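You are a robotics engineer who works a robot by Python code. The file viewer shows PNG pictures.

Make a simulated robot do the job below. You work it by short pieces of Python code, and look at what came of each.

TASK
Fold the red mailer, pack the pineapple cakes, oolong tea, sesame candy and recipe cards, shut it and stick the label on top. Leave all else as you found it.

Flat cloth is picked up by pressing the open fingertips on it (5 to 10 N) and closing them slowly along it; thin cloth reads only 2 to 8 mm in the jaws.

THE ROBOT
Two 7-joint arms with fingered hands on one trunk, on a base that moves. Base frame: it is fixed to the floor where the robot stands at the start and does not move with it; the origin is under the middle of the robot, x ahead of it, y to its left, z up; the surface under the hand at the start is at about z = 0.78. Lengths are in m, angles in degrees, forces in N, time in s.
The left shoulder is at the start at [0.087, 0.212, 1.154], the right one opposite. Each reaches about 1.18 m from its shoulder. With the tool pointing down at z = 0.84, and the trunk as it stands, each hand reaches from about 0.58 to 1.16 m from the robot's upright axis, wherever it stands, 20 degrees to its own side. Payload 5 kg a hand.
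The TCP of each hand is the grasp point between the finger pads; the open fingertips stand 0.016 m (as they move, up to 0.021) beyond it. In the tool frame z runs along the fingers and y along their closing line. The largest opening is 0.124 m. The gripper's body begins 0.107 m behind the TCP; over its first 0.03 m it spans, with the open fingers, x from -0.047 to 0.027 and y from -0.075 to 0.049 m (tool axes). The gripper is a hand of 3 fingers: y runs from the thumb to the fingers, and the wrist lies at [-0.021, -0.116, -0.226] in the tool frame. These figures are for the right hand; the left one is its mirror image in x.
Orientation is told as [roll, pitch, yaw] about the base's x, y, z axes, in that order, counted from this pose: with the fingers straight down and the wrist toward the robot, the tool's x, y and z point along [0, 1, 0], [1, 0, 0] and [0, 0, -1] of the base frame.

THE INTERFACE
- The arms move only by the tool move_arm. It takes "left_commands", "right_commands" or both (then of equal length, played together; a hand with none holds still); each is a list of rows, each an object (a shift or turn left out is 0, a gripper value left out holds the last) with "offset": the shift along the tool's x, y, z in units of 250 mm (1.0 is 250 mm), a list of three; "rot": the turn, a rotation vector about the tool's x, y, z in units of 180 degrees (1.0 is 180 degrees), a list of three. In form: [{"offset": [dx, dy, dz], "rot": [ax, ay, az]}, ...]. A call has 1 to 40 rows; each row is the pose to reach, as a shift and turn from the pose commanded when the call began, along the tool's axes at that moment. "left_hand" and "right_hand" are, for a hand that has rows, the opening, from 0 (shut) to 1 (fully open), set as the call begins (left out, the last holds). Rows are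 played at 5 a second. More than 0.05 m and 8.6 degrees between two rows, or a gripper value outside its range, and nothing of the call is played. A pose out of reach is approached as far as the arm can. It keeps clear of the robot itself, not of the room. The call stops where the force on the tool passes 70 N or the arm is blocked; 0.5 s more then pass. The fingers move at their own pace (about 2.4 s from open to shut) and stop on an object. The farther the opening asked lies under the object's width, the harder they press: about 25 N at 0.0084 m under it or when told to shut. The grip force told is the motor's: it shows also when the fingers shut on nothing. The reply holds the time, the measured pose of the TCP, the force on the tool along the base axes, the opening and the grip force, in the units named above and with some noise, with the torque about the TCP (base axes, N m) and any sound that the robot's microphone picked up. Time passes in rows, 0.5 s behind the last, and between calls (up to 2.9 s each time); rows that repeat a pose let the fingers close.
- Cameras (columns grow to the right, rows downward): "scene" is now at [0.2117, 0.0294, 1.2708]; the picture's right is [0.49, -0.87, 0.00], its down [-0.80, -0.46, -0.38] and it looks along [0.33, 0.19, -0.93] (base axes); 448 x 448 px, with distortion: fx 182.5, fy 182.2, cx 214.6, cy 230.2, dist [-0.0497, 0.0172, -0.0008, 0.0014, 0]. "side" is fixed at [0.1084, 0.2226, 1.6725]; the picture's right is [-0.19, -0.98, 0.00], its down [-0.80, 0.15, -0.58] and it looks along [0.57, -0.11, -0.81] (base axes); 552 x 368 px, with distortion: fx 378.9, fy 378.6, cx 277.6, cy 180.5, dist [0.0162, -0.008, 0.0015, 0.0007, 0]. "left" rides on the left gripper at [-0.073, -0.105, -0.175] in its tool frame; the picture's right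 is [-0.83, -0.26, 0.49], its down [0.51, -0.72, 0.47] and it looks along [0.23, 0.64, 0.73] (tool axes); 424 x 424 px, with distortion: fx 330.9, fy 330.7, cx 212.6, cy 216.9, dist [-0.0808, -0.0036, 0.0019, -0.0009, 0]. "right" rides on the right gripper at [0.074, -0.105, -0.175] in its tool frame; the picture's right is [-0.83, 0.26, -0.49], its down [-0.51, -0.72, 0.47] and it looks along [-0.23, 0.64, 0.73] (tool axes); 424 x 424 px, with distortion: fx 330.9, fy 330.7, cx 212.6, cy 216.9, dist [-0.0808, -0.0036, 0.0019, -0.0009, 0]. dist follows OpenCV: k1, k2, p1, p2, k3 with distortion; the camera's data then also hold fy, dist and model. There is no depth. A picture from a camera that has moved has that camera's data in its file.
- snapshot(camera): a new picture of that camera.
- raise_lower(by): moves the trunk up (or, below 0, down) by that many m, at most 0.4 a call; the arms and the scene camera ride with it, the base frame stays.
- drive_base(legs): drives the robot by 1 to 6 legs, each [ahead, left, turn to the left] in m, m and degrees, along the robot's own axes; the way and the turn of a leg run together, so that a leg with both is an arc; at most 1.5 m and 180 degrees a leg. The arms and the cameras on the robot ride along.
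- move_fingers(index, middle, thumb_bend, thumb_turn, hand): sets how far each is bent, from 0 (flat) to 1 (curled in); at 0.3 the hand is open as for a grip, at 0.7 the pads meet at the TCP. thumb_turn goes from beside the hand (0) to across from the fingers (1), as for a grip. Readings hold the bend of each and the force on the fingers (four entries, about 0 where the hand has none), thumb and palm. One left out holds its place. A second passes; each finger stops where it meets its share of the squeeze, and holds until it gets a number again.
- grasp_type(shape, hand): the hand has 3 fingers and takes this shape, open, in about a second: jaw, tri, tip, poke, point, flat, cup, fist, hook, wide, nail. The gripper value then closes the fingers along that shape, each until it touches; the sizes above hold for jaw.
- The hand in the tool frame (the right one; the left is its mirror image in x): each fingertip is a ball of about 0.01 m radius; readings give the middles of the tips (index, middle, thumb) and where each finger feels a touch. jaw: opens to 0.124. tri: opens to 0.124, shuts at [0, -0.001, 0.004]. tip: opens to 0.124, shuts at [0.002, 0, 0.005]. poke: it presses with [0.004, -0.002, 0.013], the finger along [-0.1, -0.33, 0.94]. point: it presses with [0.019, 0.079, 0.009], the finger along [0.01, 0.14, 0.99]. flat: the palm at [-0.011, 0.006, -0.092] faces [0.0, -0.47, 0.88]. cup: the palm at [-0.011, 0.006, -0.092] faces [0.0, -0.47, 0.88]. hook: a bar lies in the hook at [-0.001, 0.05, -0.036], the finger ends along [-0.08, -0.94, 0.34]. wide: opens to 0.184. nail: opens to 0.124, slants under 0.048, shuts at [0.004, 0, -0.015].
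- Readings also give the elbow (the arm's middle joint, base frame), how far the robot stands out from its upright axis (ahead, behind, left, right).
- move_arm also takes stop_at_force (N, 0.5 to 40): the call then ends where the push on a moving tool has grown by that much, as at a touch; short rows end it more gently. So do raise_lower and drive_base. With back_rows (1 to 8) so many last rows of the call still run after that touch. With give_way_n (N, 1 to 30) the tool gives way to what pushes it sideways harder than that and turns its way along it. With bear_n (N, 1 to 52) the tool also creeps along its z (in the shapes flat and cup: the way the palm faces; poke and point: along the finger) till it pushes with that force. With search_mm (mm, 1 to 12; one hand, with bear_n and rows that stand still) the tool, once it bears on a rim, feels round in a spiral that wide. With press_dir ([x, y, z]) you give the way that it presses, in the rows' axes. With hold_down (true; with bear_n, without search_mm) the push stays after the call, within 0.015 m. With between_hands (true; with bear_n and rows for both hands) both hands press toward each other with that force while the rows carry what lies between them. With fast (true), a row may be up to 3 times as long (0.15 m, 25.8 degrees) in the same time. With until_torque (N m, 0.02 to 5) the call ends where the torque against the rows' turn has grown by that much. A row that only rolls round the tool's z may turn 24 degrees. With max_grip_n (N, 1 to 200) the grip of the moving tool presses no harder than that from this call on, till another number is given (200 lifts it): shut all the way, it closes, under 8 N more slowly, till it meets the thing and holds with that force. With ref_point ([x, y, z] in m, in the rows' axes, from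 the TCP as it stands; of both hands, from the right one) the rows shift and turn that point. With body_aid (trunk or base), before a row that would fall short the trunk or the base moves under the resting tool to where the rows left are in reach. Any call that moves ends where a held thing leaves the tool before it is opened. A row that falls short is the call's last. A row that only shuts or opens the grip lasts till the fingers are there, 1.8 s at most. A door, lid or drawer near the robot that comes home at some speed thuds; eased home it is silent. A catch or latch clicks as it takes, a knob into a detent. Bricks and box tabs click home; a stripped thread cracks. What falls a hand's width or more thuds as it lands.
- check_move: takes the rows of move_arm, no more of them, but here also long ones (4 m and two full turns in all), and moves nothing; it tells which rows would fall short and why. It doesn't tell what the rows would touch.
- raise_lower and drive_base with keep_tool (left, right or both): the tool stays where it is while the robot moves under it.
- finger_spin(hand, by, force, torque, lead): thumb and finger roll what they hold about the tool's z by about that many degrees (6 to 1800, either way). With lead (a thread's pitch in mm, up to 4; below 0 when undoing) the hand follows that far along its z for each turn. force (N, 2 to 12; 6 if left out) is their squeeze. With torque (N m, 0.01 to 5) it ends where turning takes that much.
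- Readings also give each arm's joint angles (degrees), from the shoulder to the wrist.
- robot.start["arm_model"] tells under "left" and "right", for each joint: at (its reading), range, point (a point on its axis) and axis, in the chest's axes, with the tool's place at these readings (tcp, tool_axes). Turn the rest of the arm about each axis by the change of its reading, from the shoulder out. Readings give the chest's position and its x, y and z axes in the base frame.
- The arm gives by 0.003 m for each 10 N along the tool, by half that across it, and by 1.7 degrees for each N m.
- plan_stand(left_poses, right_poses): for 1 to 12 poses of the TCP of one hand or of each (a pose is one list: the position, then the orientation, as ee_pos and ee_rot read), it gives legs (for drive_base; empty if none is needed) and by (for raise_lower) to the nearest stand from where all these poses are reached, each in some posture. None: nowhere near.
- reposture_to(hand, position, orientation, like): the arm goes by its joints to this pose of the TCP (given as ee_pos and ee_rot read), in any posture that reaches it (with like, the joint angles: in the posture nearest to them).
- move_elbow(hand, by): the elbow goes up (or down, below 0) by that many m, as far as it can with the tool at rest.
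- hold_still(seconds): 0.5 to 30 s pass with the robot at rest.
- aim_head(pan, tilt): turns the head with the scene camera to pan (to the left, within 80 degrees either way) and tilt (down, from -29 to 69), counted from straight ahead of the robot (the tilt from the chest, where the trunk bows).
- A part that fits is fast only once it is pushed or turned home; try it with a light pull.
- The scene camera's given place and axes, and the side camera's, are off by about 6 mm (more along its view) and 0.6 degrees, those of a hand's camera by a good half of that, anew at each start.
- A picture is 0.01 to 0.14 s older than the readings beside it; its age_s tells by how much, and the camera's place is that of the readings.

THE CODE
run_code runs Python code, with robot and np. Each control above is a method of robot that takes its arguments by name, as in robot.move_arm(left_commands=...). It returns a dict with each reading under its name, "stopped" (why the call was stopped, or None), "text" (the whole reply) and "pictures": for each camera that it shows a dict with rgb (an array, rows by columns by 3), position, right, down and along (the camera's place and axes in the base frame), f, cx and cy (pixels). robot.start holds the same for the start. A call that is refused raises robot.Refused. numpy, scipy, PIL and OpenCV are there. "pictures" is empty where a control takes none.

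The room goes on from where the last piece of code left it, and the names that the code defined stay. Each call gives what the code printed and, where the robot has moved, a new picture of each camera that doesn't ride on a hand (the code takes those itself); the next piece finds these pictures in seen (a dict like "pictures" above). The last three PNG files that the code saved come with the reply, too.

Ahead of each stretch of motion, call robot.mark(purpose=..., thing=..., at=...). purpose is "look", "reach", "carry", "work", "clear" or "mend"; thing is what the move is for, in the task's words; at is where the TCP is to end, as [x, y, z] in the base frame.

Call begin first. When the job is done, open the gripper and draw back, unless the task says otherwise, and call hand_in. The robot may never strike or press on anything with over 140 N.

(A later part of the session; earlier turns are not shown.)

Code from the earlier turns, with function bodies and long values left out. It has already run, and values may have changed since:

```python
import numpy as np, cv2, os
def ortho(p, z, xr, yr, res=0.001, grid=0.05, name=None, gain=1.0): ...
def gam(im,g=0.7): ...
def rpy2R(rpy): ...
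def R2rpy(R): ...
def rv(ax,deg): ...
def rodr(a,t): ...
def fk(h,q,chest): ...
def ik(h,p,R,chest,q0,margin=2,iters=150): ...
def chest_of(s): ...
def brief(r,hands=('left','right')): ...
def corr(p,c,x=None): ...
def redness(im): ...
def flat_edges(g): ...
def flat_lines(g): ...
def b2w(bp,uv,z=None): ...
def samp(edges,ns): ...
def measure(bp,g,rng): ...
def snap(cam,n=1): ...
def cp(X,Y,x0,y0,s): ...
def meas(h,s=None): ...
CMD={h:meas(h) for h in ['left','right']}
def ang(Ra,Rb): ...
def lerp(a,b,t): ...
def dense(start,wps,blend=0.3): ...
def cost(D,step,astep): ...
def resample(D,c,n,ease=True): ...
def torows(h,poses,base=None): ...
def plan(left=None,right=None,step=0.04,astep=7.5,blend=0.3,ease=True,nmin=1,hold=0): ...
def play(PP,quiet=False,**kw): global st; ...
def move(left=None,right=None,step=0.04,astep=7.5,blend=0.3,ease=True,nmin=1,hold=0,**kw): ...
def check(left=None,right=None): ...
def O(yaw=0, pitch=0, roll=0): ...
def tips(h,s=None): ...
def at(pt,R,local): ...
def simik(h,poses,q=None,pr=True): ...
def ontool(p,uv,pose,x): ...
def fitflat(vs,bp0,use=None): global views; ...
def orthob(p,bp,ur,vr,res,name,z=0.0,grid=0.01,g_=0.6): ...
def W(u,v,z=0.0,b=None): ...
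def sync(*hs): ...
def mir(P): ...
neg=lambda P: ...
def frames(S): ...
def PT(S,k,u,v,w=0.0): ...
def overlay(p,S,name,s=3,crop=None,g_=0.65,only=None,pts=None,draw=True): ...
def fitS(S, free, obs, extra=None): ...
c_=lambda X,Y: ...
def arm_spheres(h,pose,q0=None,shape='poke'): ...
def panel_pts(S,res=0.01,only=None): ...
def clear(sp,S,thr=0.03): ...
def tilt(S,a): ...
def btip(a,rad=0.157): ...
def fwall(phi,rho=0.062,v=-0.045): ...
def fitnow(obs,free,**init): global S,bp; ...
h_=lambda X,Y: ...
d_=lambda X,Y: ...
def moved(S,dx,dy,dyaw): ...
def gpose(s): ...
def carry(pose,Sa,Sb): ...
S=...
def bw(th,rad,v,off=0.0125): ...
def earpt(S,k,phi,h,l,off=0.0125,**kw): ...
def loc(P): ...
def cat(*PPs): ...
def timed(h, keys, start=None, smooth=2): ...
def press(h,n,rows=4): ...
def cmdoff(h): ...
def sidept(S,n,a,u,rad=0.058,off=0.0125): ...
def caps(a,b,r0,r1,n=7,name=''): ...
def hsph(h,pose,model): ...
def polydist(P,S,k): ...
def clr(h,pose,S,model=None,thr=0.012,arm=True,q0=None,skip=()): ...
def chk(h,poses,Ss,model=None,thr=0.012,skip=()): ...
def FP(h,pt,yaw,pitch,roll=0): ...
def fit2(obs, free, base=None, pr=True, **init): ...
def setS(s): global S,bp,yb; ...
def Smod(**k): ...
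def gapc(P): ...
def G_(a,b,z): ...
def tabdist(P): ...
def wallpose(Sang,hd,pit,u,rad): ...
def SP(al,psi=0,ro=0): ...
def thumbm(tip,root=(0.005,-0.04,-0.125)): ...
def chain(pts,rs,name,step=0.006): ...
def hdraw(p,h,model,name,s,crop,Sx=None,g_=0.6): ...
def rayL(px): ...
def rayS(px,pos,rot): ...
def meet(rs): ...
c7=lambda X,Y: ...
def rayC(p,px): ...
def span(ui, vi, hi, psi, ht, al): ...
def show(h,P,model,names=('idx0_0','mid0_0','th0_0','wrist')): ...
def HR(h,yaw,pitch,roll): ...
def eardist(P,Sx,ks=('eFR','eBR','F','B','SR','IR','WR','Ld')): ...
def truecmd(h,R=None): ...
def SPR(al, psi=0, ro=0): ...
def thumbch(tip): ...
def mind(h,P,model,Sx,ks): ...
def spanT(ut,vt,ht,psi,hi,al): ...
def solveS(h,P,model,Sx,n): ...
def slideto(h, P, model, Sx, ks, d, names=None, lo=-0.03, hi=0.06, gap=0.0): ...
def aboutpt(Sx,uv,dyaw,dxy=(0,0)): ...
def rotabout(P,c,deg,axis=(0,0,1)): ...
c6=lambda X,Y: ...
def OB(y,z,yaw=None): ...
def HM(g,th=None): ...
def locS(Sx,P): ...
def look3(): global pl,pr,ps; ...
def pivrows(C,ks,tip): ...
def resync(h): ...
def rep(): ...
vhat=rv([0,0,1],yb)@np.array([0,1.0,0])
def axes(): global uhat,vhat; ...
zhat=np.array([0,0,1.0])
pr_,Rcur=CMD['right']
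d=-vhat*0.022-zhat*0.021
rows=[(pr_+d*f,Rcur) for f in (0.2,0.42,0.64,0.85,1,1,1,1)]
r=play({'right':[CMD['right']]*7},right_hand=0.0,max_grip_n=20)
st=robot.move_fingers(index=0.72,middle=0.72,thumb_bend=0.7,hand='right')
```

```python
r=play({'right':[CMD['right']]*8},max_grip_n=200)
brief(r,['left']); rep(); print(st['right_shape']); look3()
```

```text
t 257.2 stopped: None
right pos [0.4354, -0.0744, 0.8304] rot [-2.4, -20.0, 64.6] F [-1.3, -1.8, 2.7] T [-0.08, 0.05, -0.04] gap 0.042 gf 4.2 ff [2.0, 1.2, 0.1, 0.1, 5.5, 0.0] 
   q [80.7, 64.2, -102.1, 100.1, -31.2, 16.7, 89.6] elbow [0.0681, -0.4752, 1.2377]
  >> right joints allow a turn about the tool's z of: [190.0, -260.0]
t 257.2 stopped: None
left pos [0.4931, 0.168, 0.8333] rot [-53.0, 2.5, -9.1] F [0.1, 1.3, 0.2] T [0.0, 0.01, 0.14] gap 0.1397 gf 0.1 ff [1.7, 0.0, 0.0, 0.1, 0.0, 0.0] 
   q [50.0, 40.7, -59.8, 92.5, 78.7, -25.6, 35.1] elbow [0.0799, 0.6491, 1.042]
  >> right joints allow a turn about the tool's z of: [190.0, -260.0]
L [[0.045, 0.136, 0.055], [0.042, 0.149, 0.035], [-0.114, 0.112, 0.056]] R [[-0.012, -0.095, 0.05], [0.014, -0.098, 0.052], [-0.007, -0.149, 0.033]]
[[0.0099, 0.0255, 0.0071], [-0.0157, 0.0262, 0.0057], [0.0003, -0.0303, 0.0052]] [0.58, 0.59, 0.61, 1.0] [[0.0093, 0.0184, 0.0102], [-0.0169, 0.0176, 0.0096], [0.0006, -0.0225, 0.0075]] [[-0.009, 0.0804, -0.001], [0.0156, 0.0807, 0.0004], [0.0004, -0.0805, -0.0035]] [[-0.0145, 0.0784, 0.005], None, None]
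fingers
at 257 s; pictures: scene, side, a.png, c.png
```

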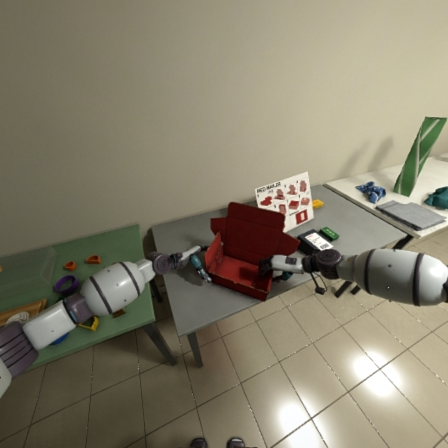

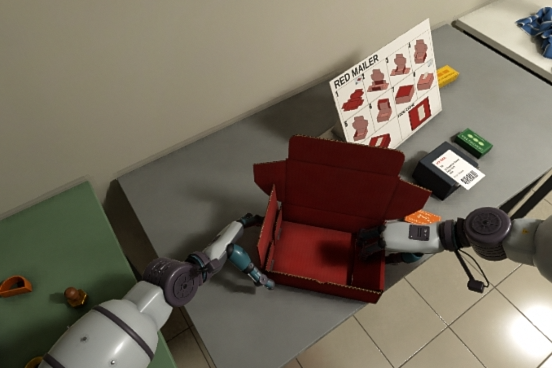

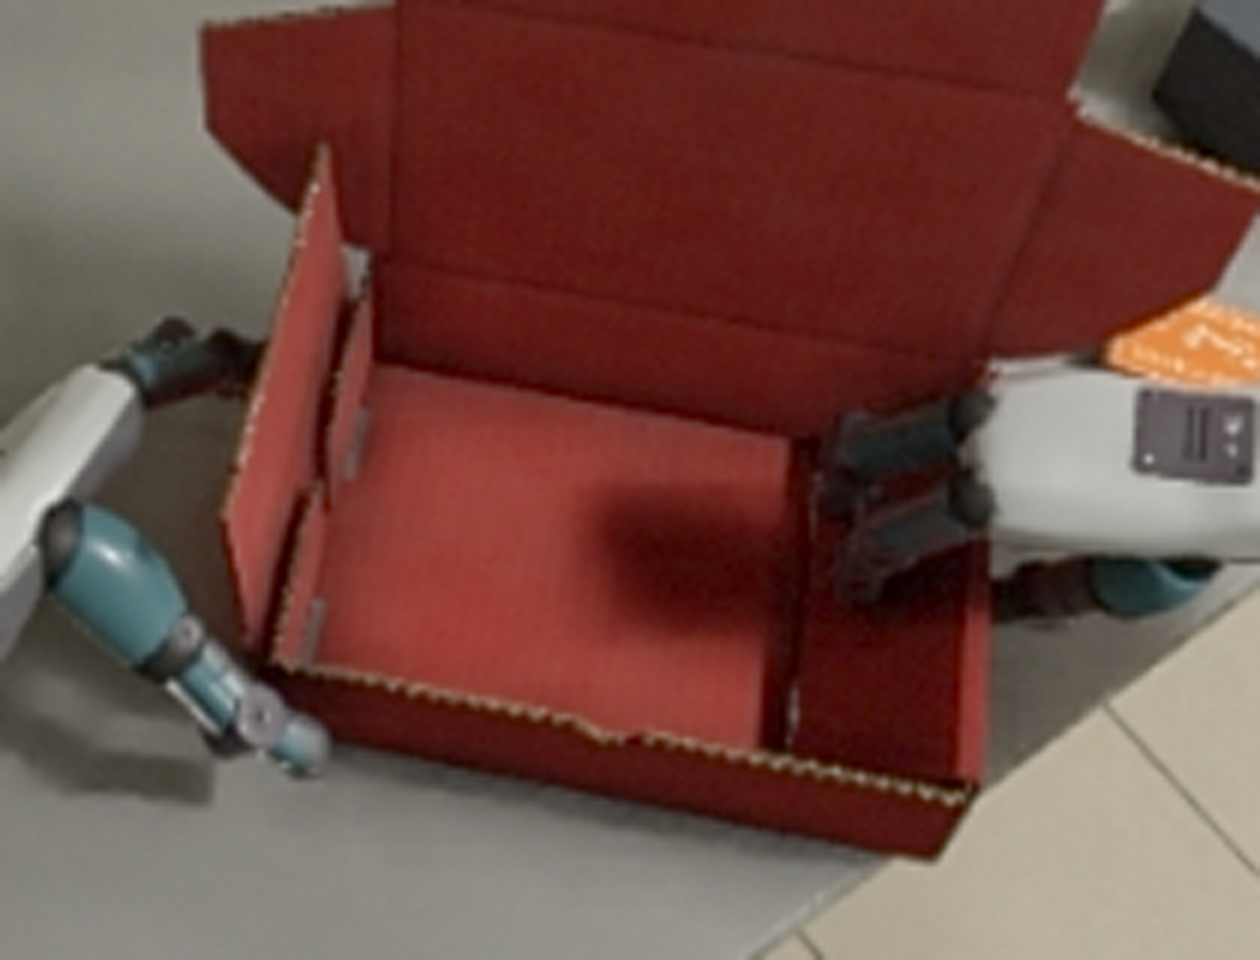

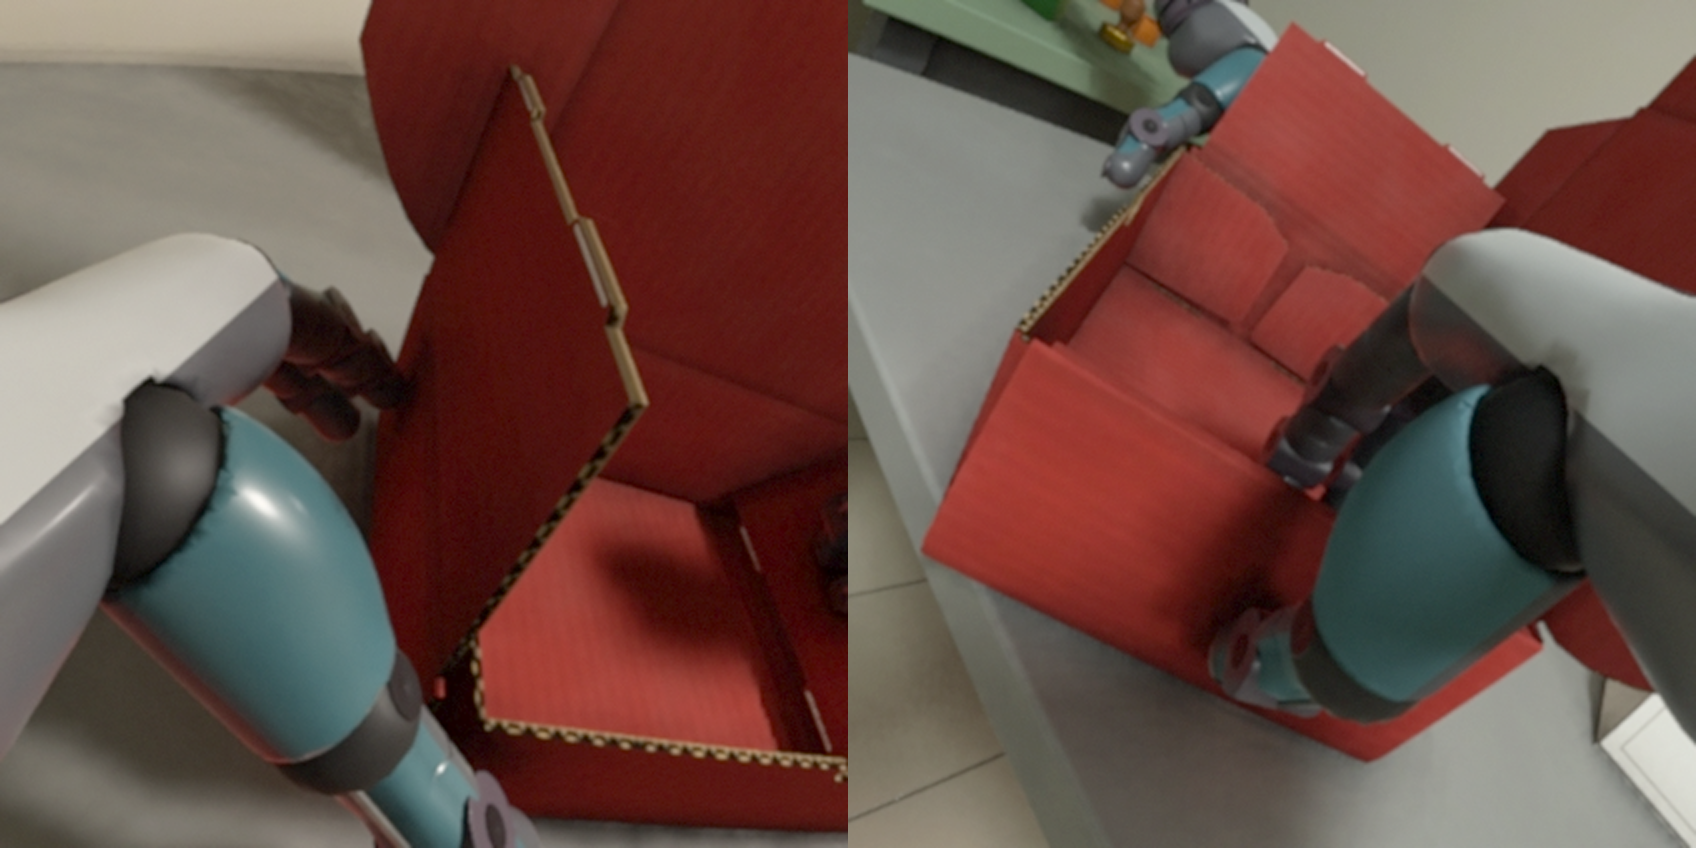

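```python
st=robot.move_fingers(index=0.85,middle=0.85,thumb_bend=0.72,hand='right')
brief(st); rep()
```

```text
t 258.0 stopped: None
left pos [0.4941, 0.1684, 0.8331] rot [-52.9, 2.4, -9.1] F [1.7, 2.6, -0.2] T [-0.03, 0.04, 0.19] gap 0.1411 gf 0.1 ff [2.7, 0.1, 0.1, 0.1, 0.1, 0.0] 
   q [50.0, 40.8, -59.8, 92.6, 78.4, -25.5, 35.3] elbow [0.0777, 0.653, 1.0419]
right pos [0.4354, -0.074, 0.83] rot [-2.5, -20.0, 64.5] F [-1.2, -2.3, -1.0] T [-0.05, 0.04, 0.01] gap 0.026 gf 5.0 ff [2.1, 1.5, 0.0, 0.0, 6.6, 0.0] 
   q [80.5, 64.1, -102.0, 100.0, -31.2, 16.8, 89.4] elbow [0.0684, -0.4732, 1.2403]
L [[0.045, 0.138, 0.055], [0.043, 0.15, 0.035], [-0.113, 0.113, 0.056]] R [[-0.012, -0.102, 0.047], [0.013, -0.104, 0.048], [-0.008, -0.141, 0.035]]
[[0.0096, 0.0187, 0.0065], [-0.016, 0.0188, 0.0065], [0.0015, -0.0216, 0.0052]] [0.63, 0.63, 0.66, 1.0] [[0.0086, 0.0097, 0.0064], [-0.0165, 0.0102, 0.0067], [0.0006, -0.014, 0.0086]] [[-0.008, 0.0798, -0.0018], [0.0156, 0.0807, 0.0004], [0.0004, -0.0805, -0.0035]] [[-0.0129, 0.0783, 0.0056], None, None]
at 258 s; pictures: scene, side
```

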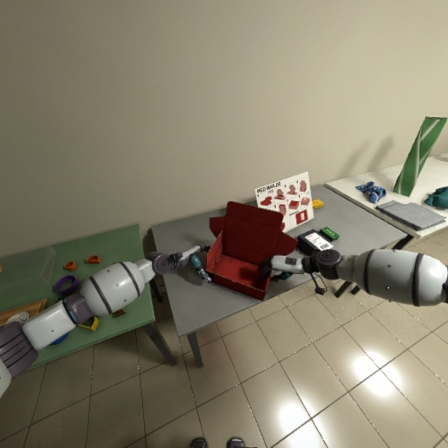

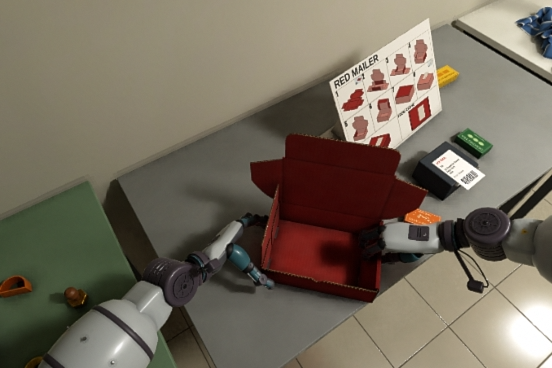

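```python
st=robot.move_fingers(index=0.87,middle=0.87,thumb_bend=0.72,hand='right')
brief(st); rep(); look3()
```

```text
t 258.9 stopped: None
left pos [0.4943, 0.1686, 0.8332] rot [-52.8, 2.2, -8.9] F [2.8, 2.7, 0.5] T [-0.03, -0.03, 0.26] gap 0.1396 gf 0.1 ff [3.2, 0.1, 0.0, 0.0, 0.1, 0.1] 
   q [49.9, 40.8, -59.7, 92.6, 78.3, -25.4, 35.4] elbow [0.0777, 0.653, 1.0419]
right pos [0.4353, -0.0741, 0.8303] rot [-2.5, -19.8, 64.8] F [-1.6, -2.5, 0.3] T [-0.2, 0.09, 0.07] gap 0.0228 gf 16.7 ff [7.2, 7.4, 0.1, 0.1, 18.4, 0.1] 
   q [80.8, 64.1, -102.3, 99.9, -31.4, 16.8, 89.7] elbow [0.0681, -0.4759, 1.24]
L [[0.046, 0.138, 0.055], [0.043, 0.151, 0.035], [-0.113, 0.113, 0.056]] R [[-0.012, -0.104, 0.047], [0.013, -0.107, 0.049], [-0.007, -0.14, 0.035]]
[[0.0093, 0.0165, 0.0064], [-0.016, 0.0156, 0.0054], [0.0009, -0.0214, 0.0056]] [0.65, 0.65, 0.68, 1.0] [[0.0085, 0.0094, 0.0062], [-0.0157, 0.0096, 0.0045], [0.0007, -0.0146, 0.0081]] [[-0.008, 0.0801, -0.001], [0.0156, 0.0807, 0.0004], [0.0004, -0.0805, -0.0035]] [[-0.0129, 0.0779, 0.005], None, None]
at 259 s; pictures: scene, side, a.png, c.png
```

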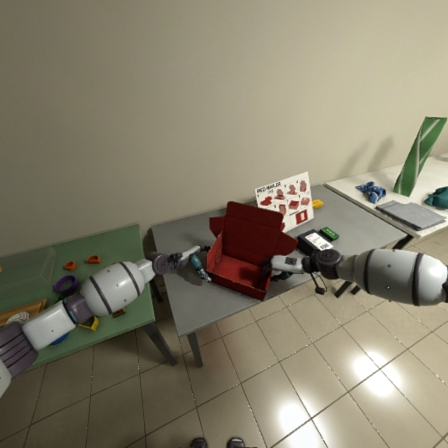

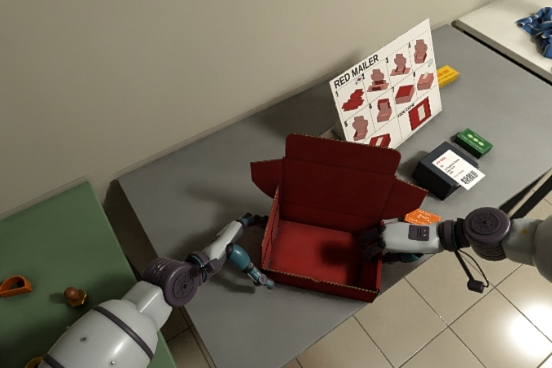

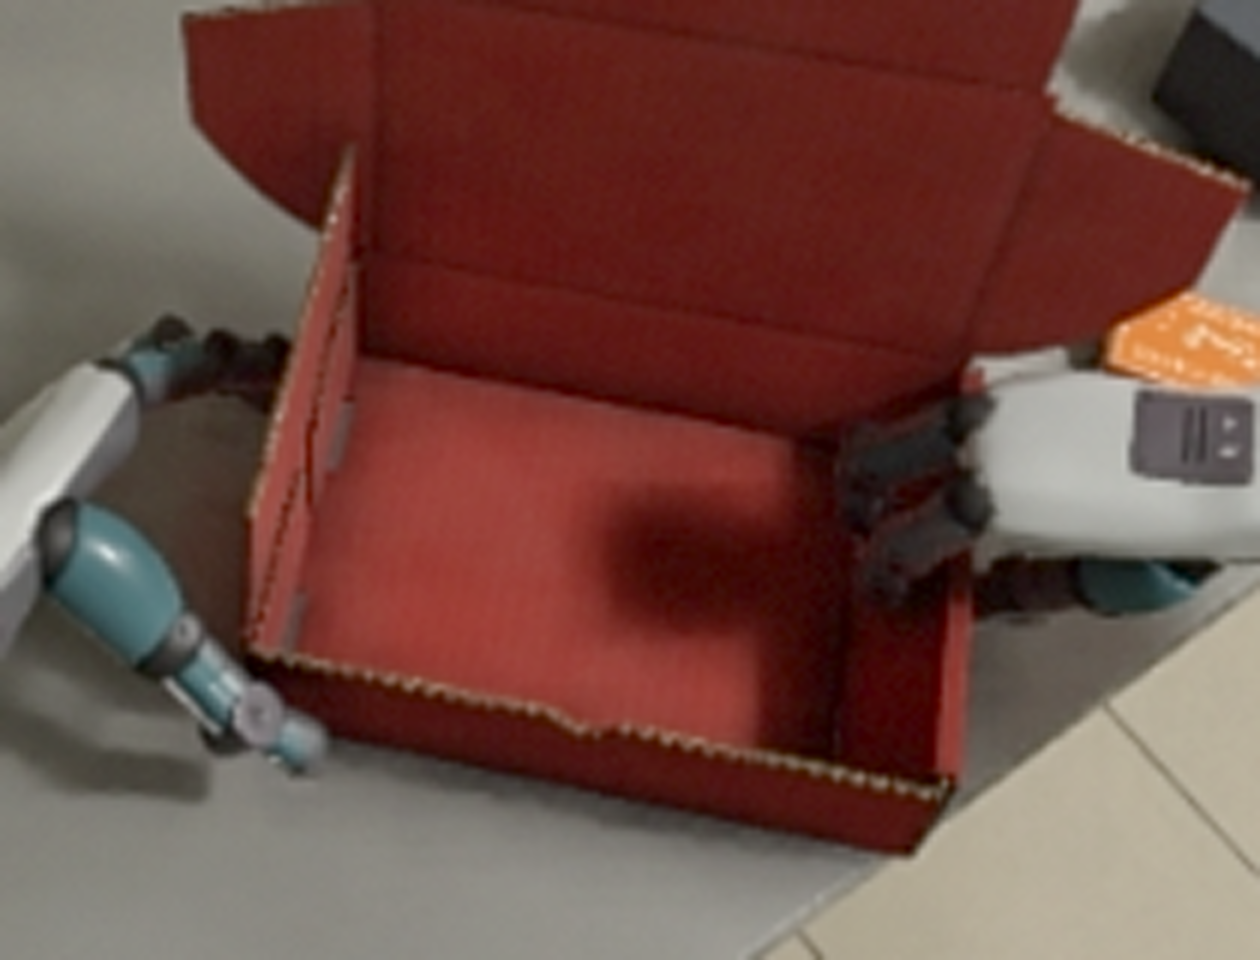

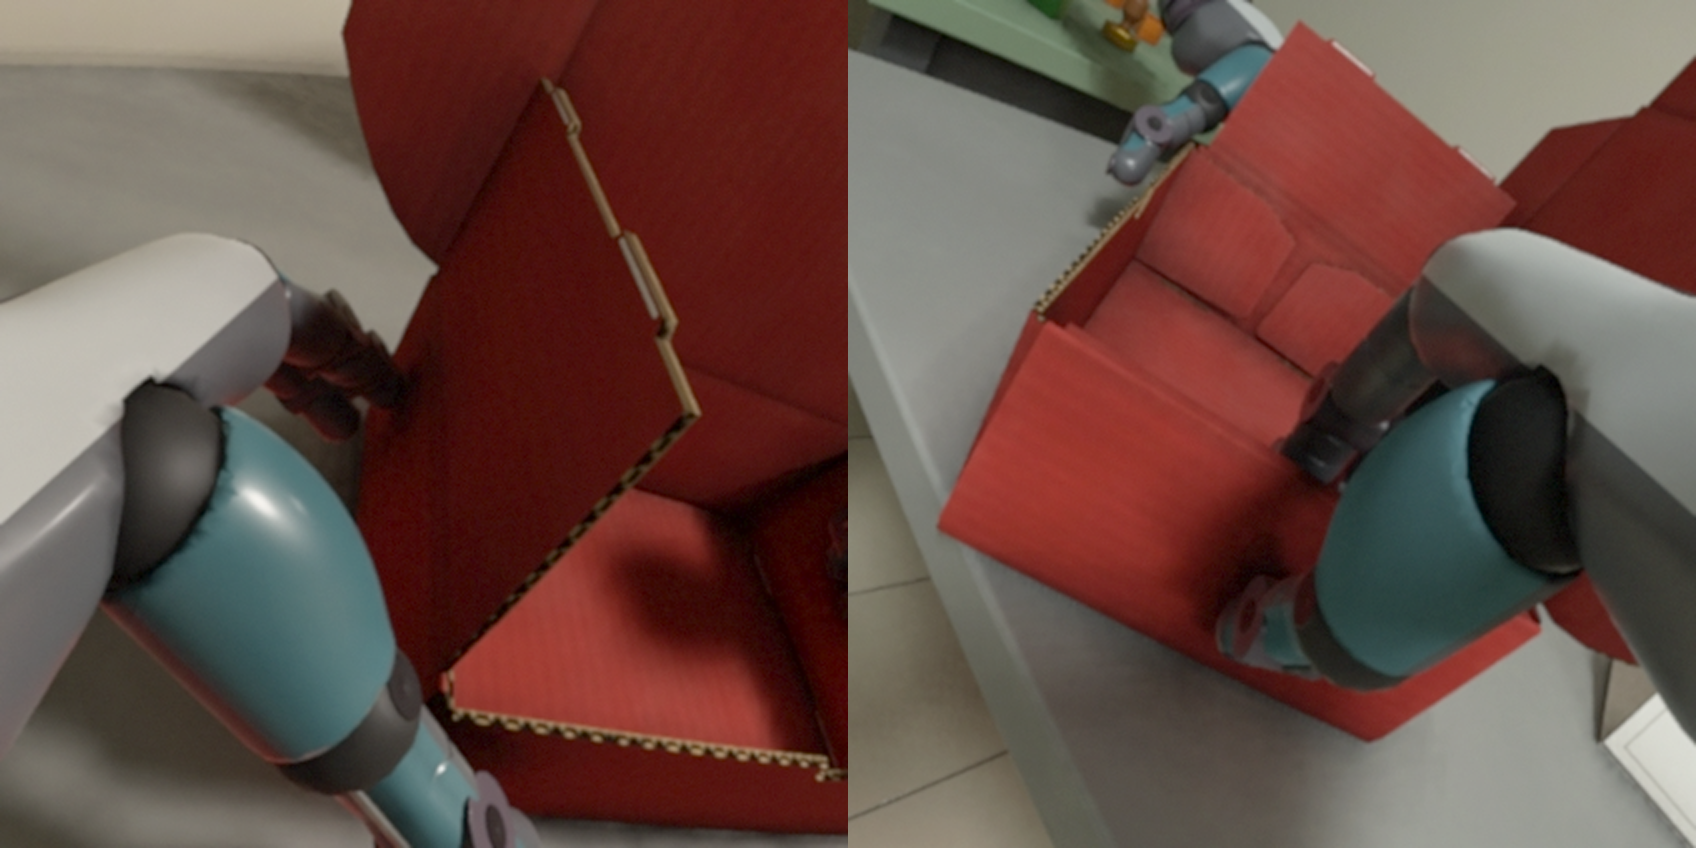

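```python
print(st['text'])
def avg(cam,n=6):
    ps_=[snap(cam) for _ in range(n)]; p=dict(ps_[0]); p['rgb']=np.mean([q['rgb'].astype(float) for q in ps_],0).round().astype(np.uint8); return p
ps=avg('side'); pl=avg('left'); pc=avg('scene')
overlay(ps,S,'a.png',12,(330,205,410,310),g_=0.42,draw=False)
overlay(pl,S,'b.png',6,(320,200,424,424),g_=0.42,draw=False)
overlay(pc,S,'c.png',14,(235,240,300,305),g_=0.42,draw=False)
```

```text
time_s: 258.9
left_ee_pos: [0.4943, 0.1686, 0.8332]
left_ee_rot: [-52.8, 2.2, -8.9]
left_ft_force: [2.8, 2.7, 0.5]
left_mean force: [1.72, 2.7, 0.1]
left_ft_torque: [-0.03, -0.03, 0.26]
left_finger_gap: 0.1396
left_gripper_force: 0.1
left_shape: wide
left_bend: [0.27, 0.26, 0.11, 0.98]
left_finger forces: [3.2, 0.1, 0.0, 0.0, 0.1, 0.1]
left_fingertips: [[-0.008, 0.0801, -0.001], [0.0156, 0.0807, 0.0004], [0.0004, -0.0805, -0.0035]]
left_touch: [[-0.0129, 0.0779, 0.005], -, -]
left_joint angles: [49.9, 40.8, -59.7, 92.6, 78.3, -25.4, 35.4]
left_elbow: [0.0777, 0.653, 1.0419]
right_ee_pos: [0.4353, -0.0741, 0.8303]
right_ee_rot: [-2.5, -19.8, 64.8]
right_ft_force: [-1.6, -2.5, 0.3]
right_mean force: [-1.74, -2.73, -0.25]
right_ft_torque: [-0.2, 0.09, 0.07]
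right_finger_gap: 0.0228
right_gripper_force: 16.7
right_shape: fingers
right_bend: [0.65, 0.65, 0.68, 1.0]
right_finger forces: [7.2, 7.4, 0.1, 0.1, 18.4, 0.1]
right_fingertips: [[0.0093, 0.0165, 0.0064], [-0.016, 0.0156, 0.0054], [0.0009, -0.0214, 0.0056]]
right_touch: [[0.0085, 0.0094, 0.0062], [-0.0157, 0.0096, 0.0045], [0.0007, -0.0146, 0.0081]]
right_joint angles: [80.8, 64.1, -102.3, 99.9, -31.4, 16.8, 89.7]
right_elbow: [0.0681, -0.4759, 1.24]
trunk travel left (down, up): [-0.527, 0.036]
robot x, y, heading: [-0.187, 0.1489, 0.5]
stands out: [0.789, 0.26, 0.596, 0.711]
chest position: [-0.1715, 0.1487, 1.3494]
chest axes: [[0.9669, 0.0076, -0.2551], [-0.0079, 1.0, -0.0001], [0.2551, 0.0021, 0.9669]]
head pan, tilt: [-0.1, 42.1]
at 259 s; pictures: a.png, b.png, c.png
```

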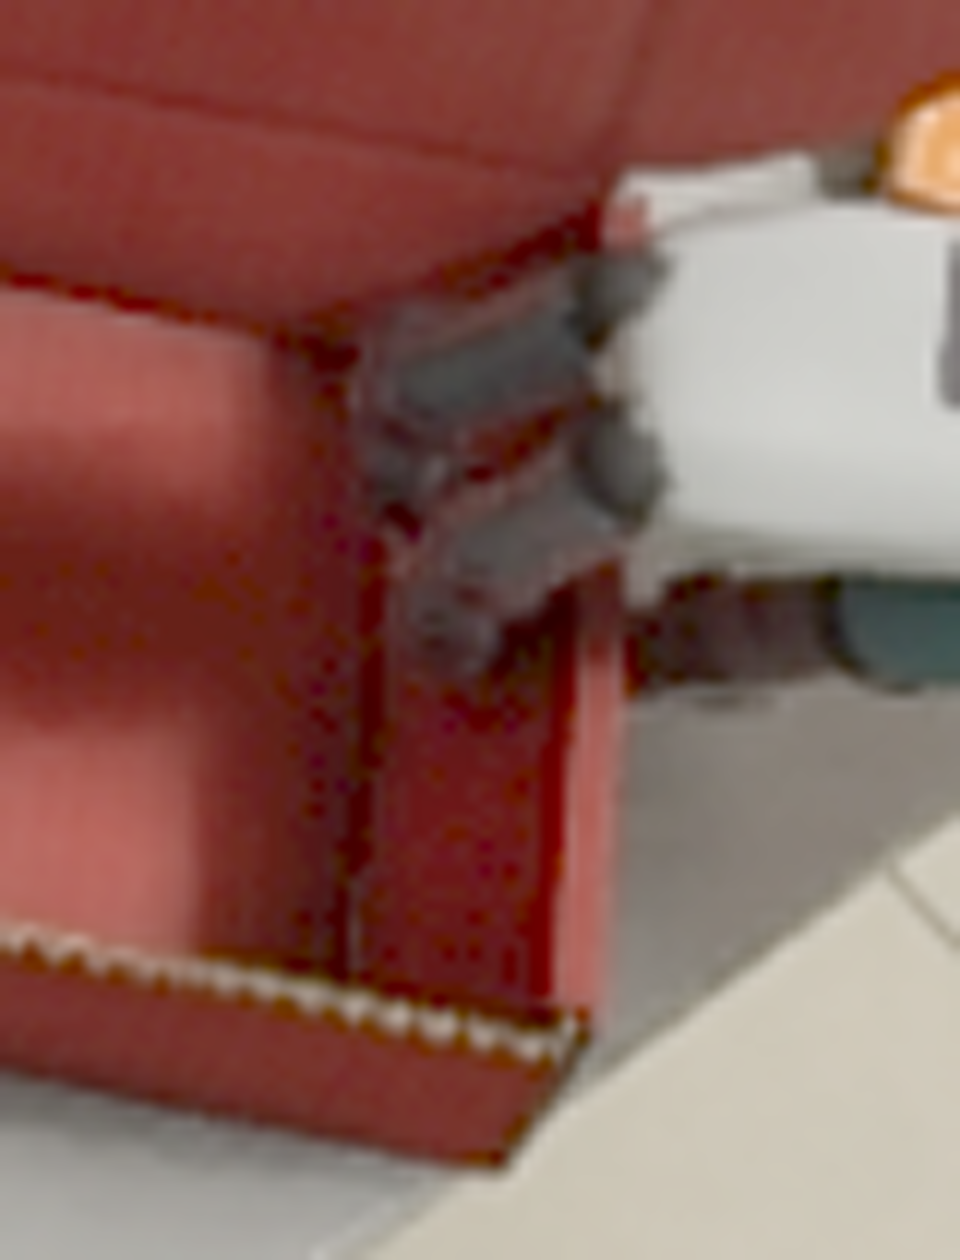

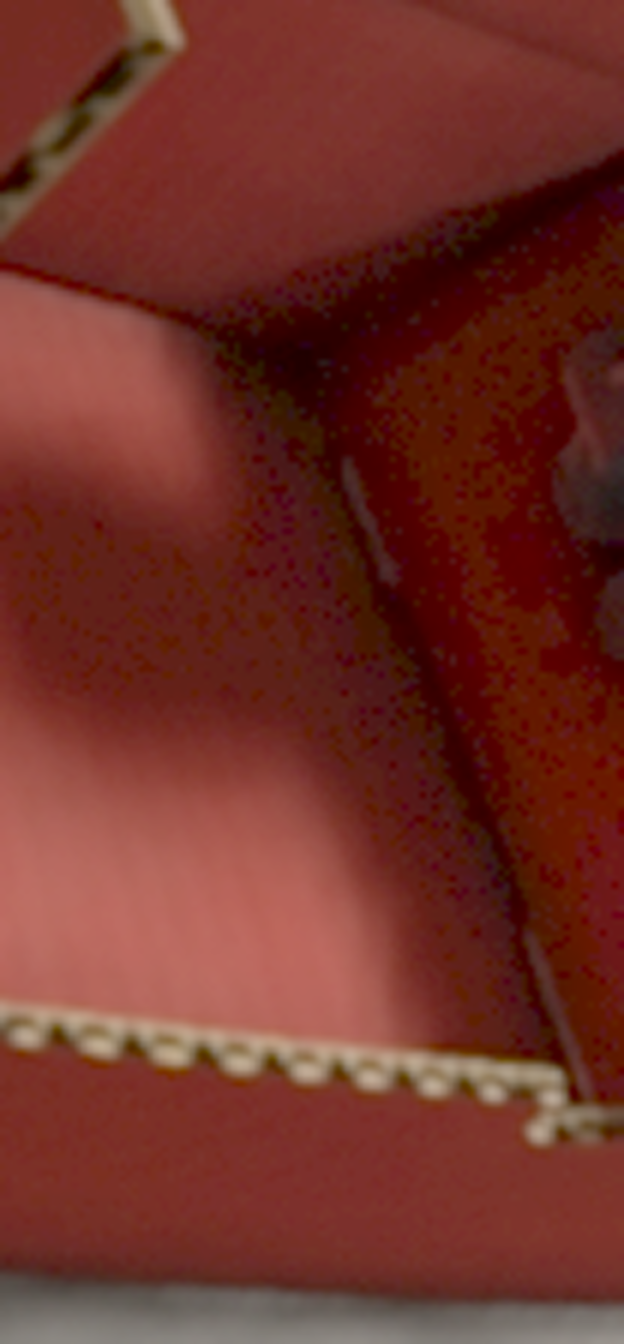

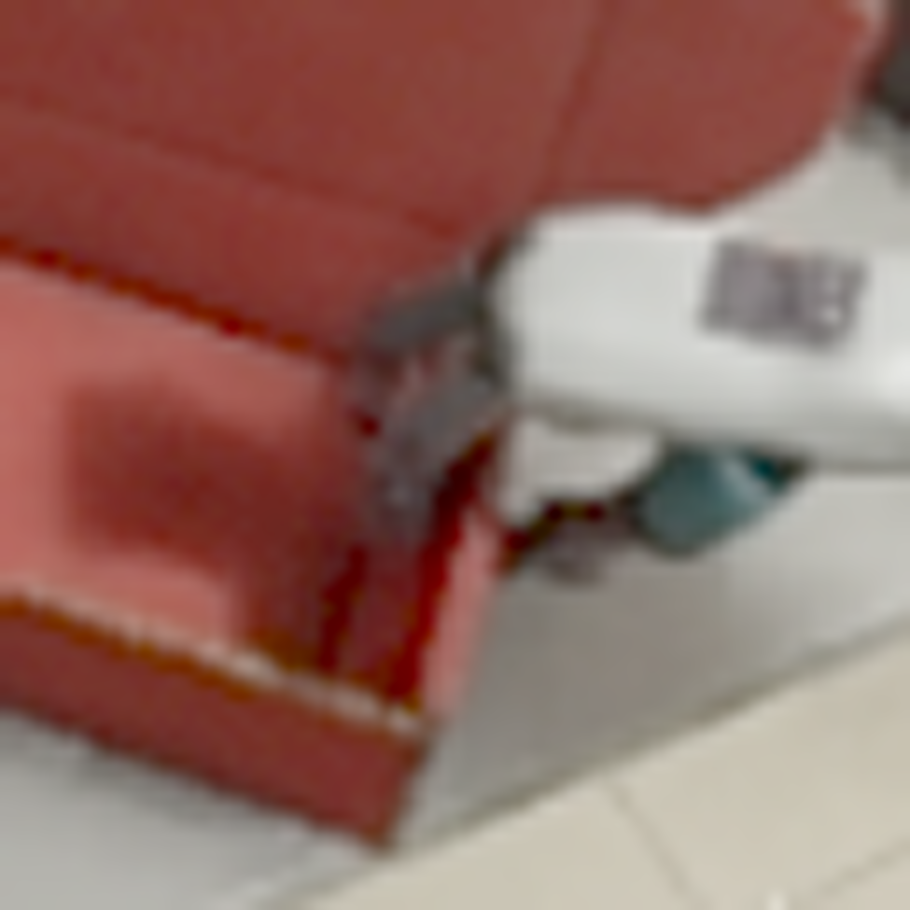

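```python
pr=avg('right')
overlay(pr,S,'a.png',12,(70,130,170,200),g_=0.7,draw=False)
overlay(pl,S,'b.png',7,(260,25,370,220),g_=0.6,draw=False)
overlay(ps,S,'c.png',6,(220,150,430,320),draw=False)
```

```text
at 259 s; pictures: a.png, b.png, c.png
```

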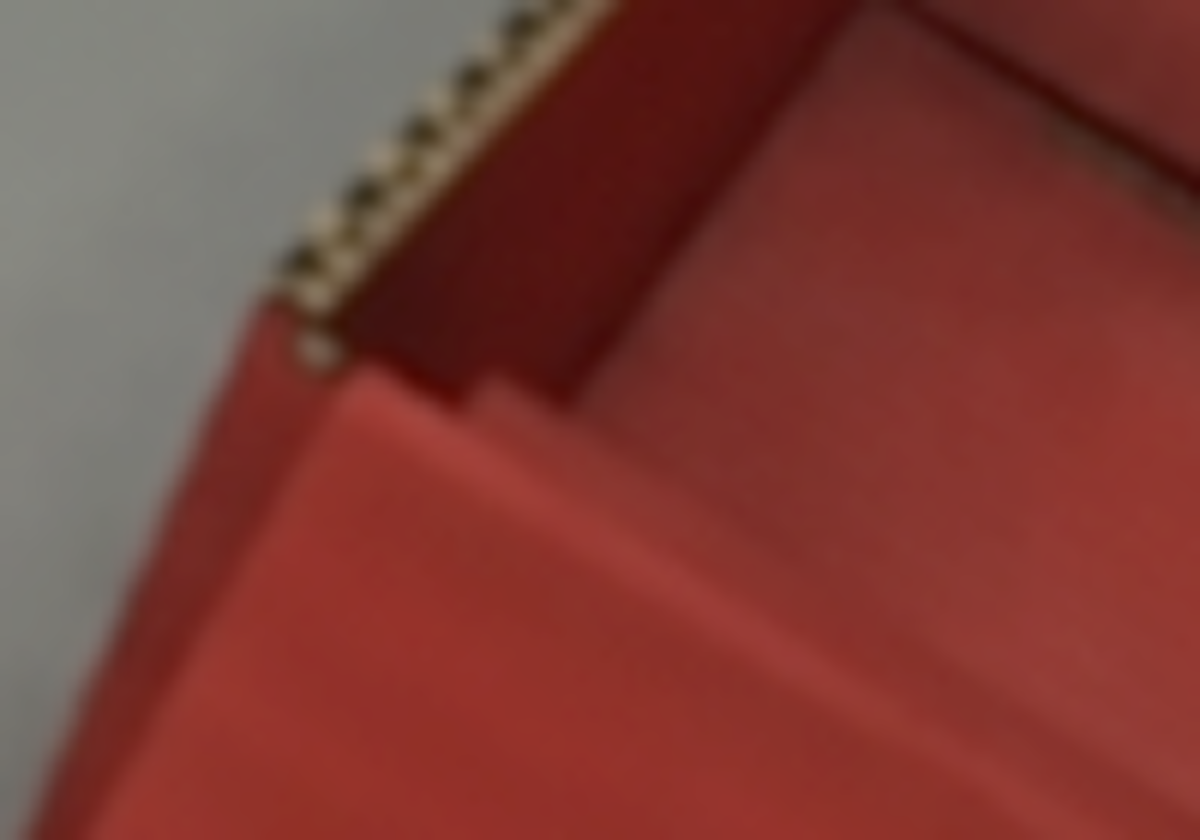

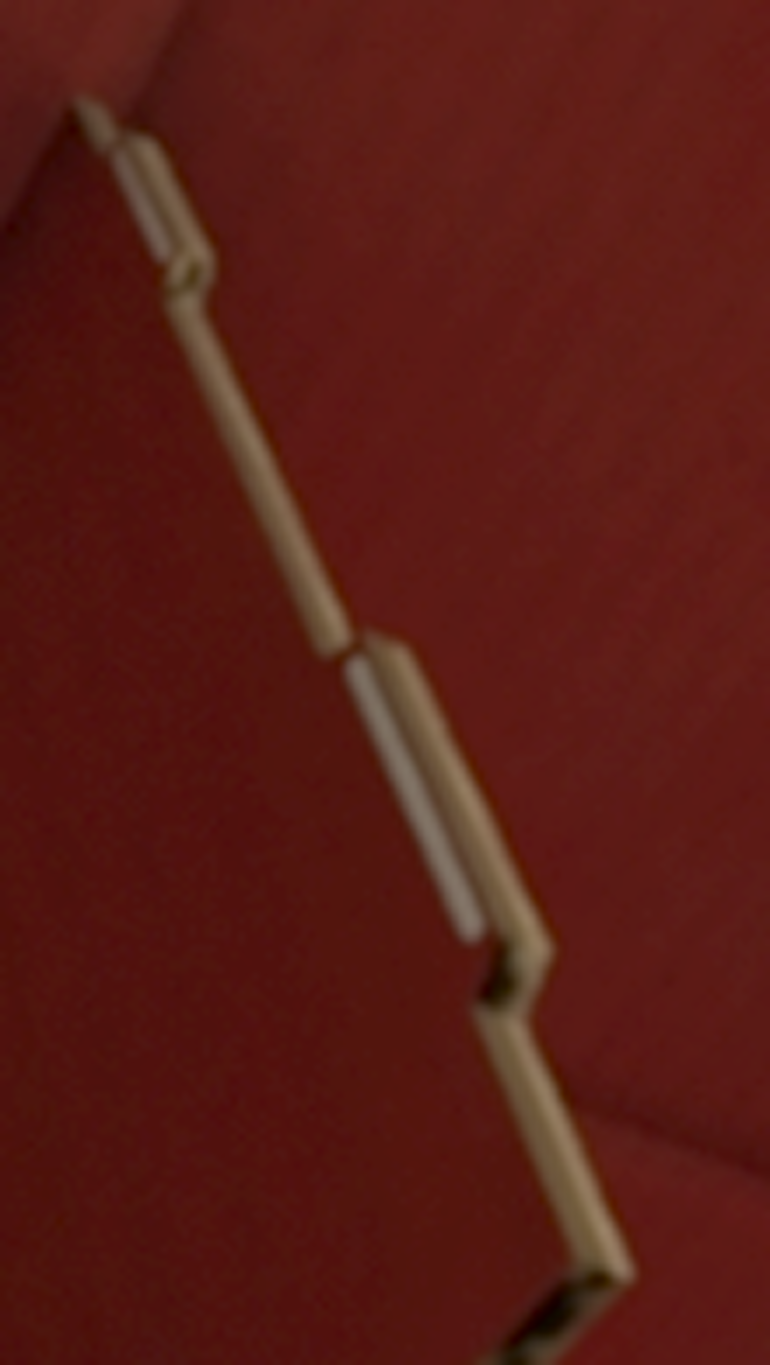

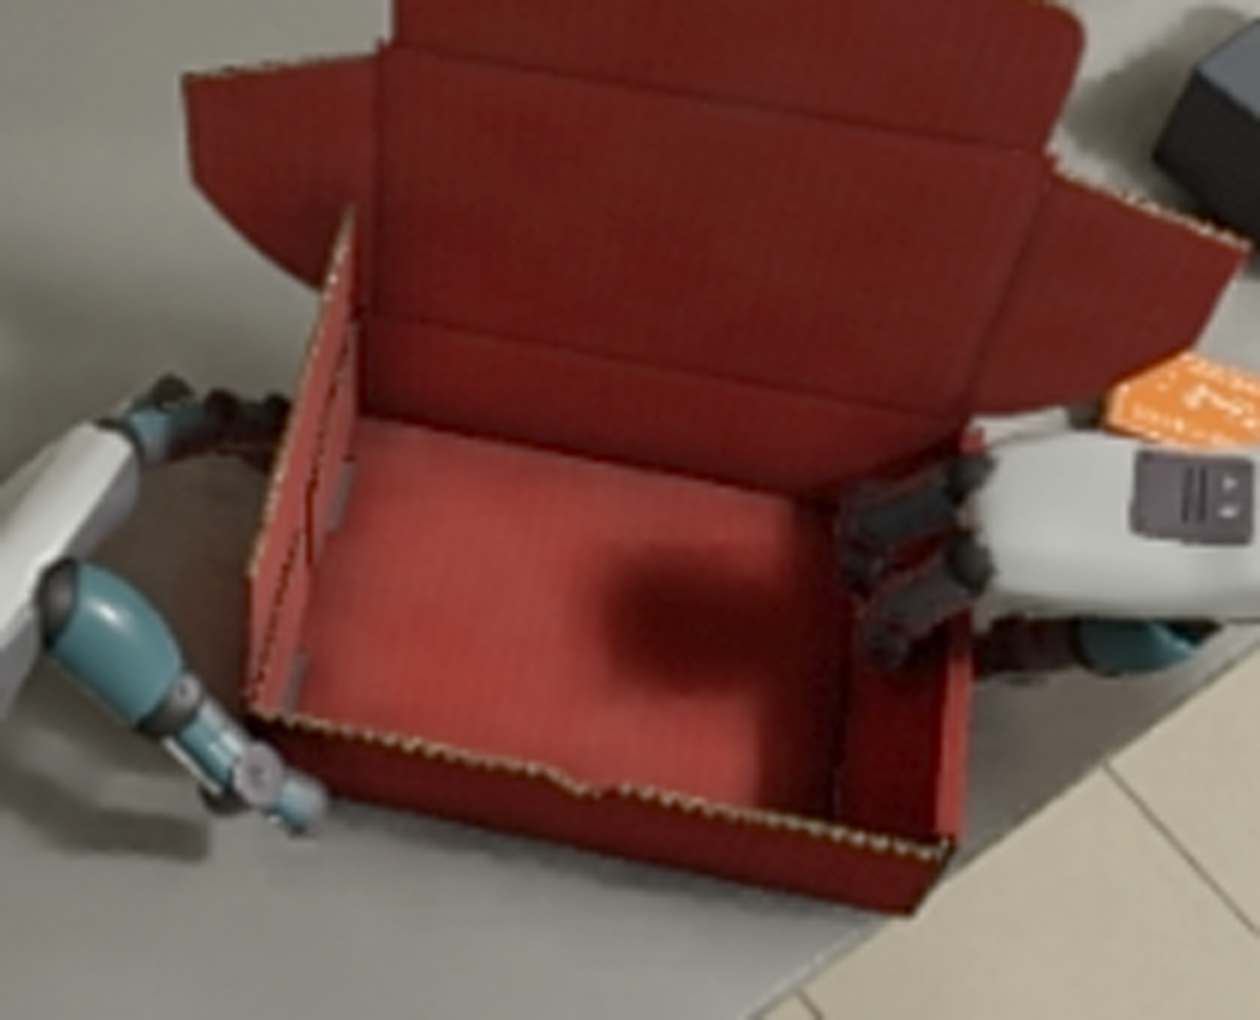

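```python
pr_,Rcur=CMD['right']
Tb=np.array(st['right_fingertips'][2]); Cb=pr_+Rcur@Tb
ub=rv([0,0,1],-23.0)@np.array([1.0,0,0])
rows=[rotabout((pr_,Rcur),Cb,a,ub) for a in (3,6,8)]
print(loc(rows[-1][0]+rows[-1][1]@np.array([0,0.016,0.006])),loc(pr_+Rcur@np.array([0,0.016,0.006])))
robot.mark(purpose='work',thing='red mailer: ease the right tabs over the floor to their slots',at=rows[-1][0].tolist())
r=play({'right':rows}); brief(r,['left']); rep()
st=robot.move_fingers(index=0.87,middle=0.87,hand='right')
brief(st); rep(); look3()
```

```text
[[-0.003 -0.106  0.051]] [[-0.003 -0.104  0.046]]
t 260.1 stopped: None
right pos [0.4349, -0.0765, 0.832] rot [-2.0, -27.3, 64.5] F [-1.5, -2.3, -0.5] T [-0.36, 0.19, 0.11] gap 0.0231 gf 20.1 ff [8.5, 8.6, 0.1, 0.0, 21.7, 0.0] 
   q [66.3, 65.1, -86.5, 97.8, -20.6, 21.9, 75.4] elbow [0.0344, -0.4774, 1.1999]
  >> right joints allow a turn about the tool's z of: [200.0, -250.0]
t 260.1 stopped: None
left pos [0.4933, 0.1676, 0.8323] rot [-52.9, 2.3, -8.9] F [1.5, 2.6, 0.7] T [-0.01, -0.08, 0.2] gap 0.1409 gf 0.1 ff [2.5, 0.1, 0.1, 0.0, 0.0, 0.1] 
   q [49.9, 40.8, -59.7, 92.6, 78.4, -25.3, 35.3] elbow [0.0771, 0.6526, 1.0411]
  >> right joints allow a turn about the tool's z of: [200.0, -250.0]
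L [[0.044, 0.136, 0.054], [0.042, 0.149, 0.034], [-0.114, 0.111, 0.055]] R [[-0.01, -0.107, 0.051], [0.014, -0.108, 0.052], [-0.005, -0.141, 0.034]]
[[0.0078, 0.0161, 0.0059], [-0.0164, 0.0173, 0.0063], [-0.0002, -0.021, 0.0061]] [0.64, 0.65, 0.68, 1.0] [[0.008, 0.0089, 0.0052], [-0.0148, 0.0102, 0.0052], [0.001, -0.0152, 0.0092]] [[-0.0085, 0.0791, -0.0006], [0.0156, 0.0807, 0.0004], [0.0004, -0.0805, -0.0035]] [[-0.0131, 0.0766, 0.0054], None, None]
t 261.0 stopped: None
left pos [0.493, 0.1673, 0.8318] rot [-52.9, 2.3, -9.0] F [2.6, 1.5, 0.7] T [-0.04, -0.07, 0.19] gap 0.1408 gf 0.1 ff [2.8, 0.0, 0.1, 0.0, 0.1, 0.1] 
   q [49.9, 40.8, -59.7, 92.6, 78.5, -25.3, 35.3] elbow [0.0771, 0.6526, 1.0411]
right pos [0.4349, -0.0763, 0.8324] rot [-2.1, -27.4, 64.5] F [-1.9, -2.8, -0.4] T [-0.34, 0.16, 0.08] gap 0.0231 gf 20.1 ff [8.3, 9.6, 0.0, 0.1, 22.7, 0.0] 
   q [66.1, 65.1, -86.3, 97.8, -20.5, 21.9, 75.2] elbow [0.0372, -0.4797, 1.2006]
L [[0.045, 0.135, 0.054], [0.042, 0.149, 0.033], [-0.114, 0.111, 0.054]] R [[-0.012, -0.106, 0.051], [0.014, -0.11, 0.052], [-0.007, -0.141, 0.035]]
[[0.0092, 0.0163, 0.0064], [-0.0162, 0.0157, 0.0062], [0.0011, -0.0218, 0.0057]] [0.64, 0.65, 0.69, 1.0] [[0.0085, 0.0087, 0.005], [-0.0158, 0.0098, 0.0048], [0.0013, -0.015, 0.0096]] [[-0.0094, 0.0796, -0.0008], [0.0156, 0.0807, 0.0004], [0.0004, -0.0805, -0.0035]] [[-0.0126, 0.0769, 0.0053], None, None]
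at 261 s; pictures: scene, side, a.png, c.png
```

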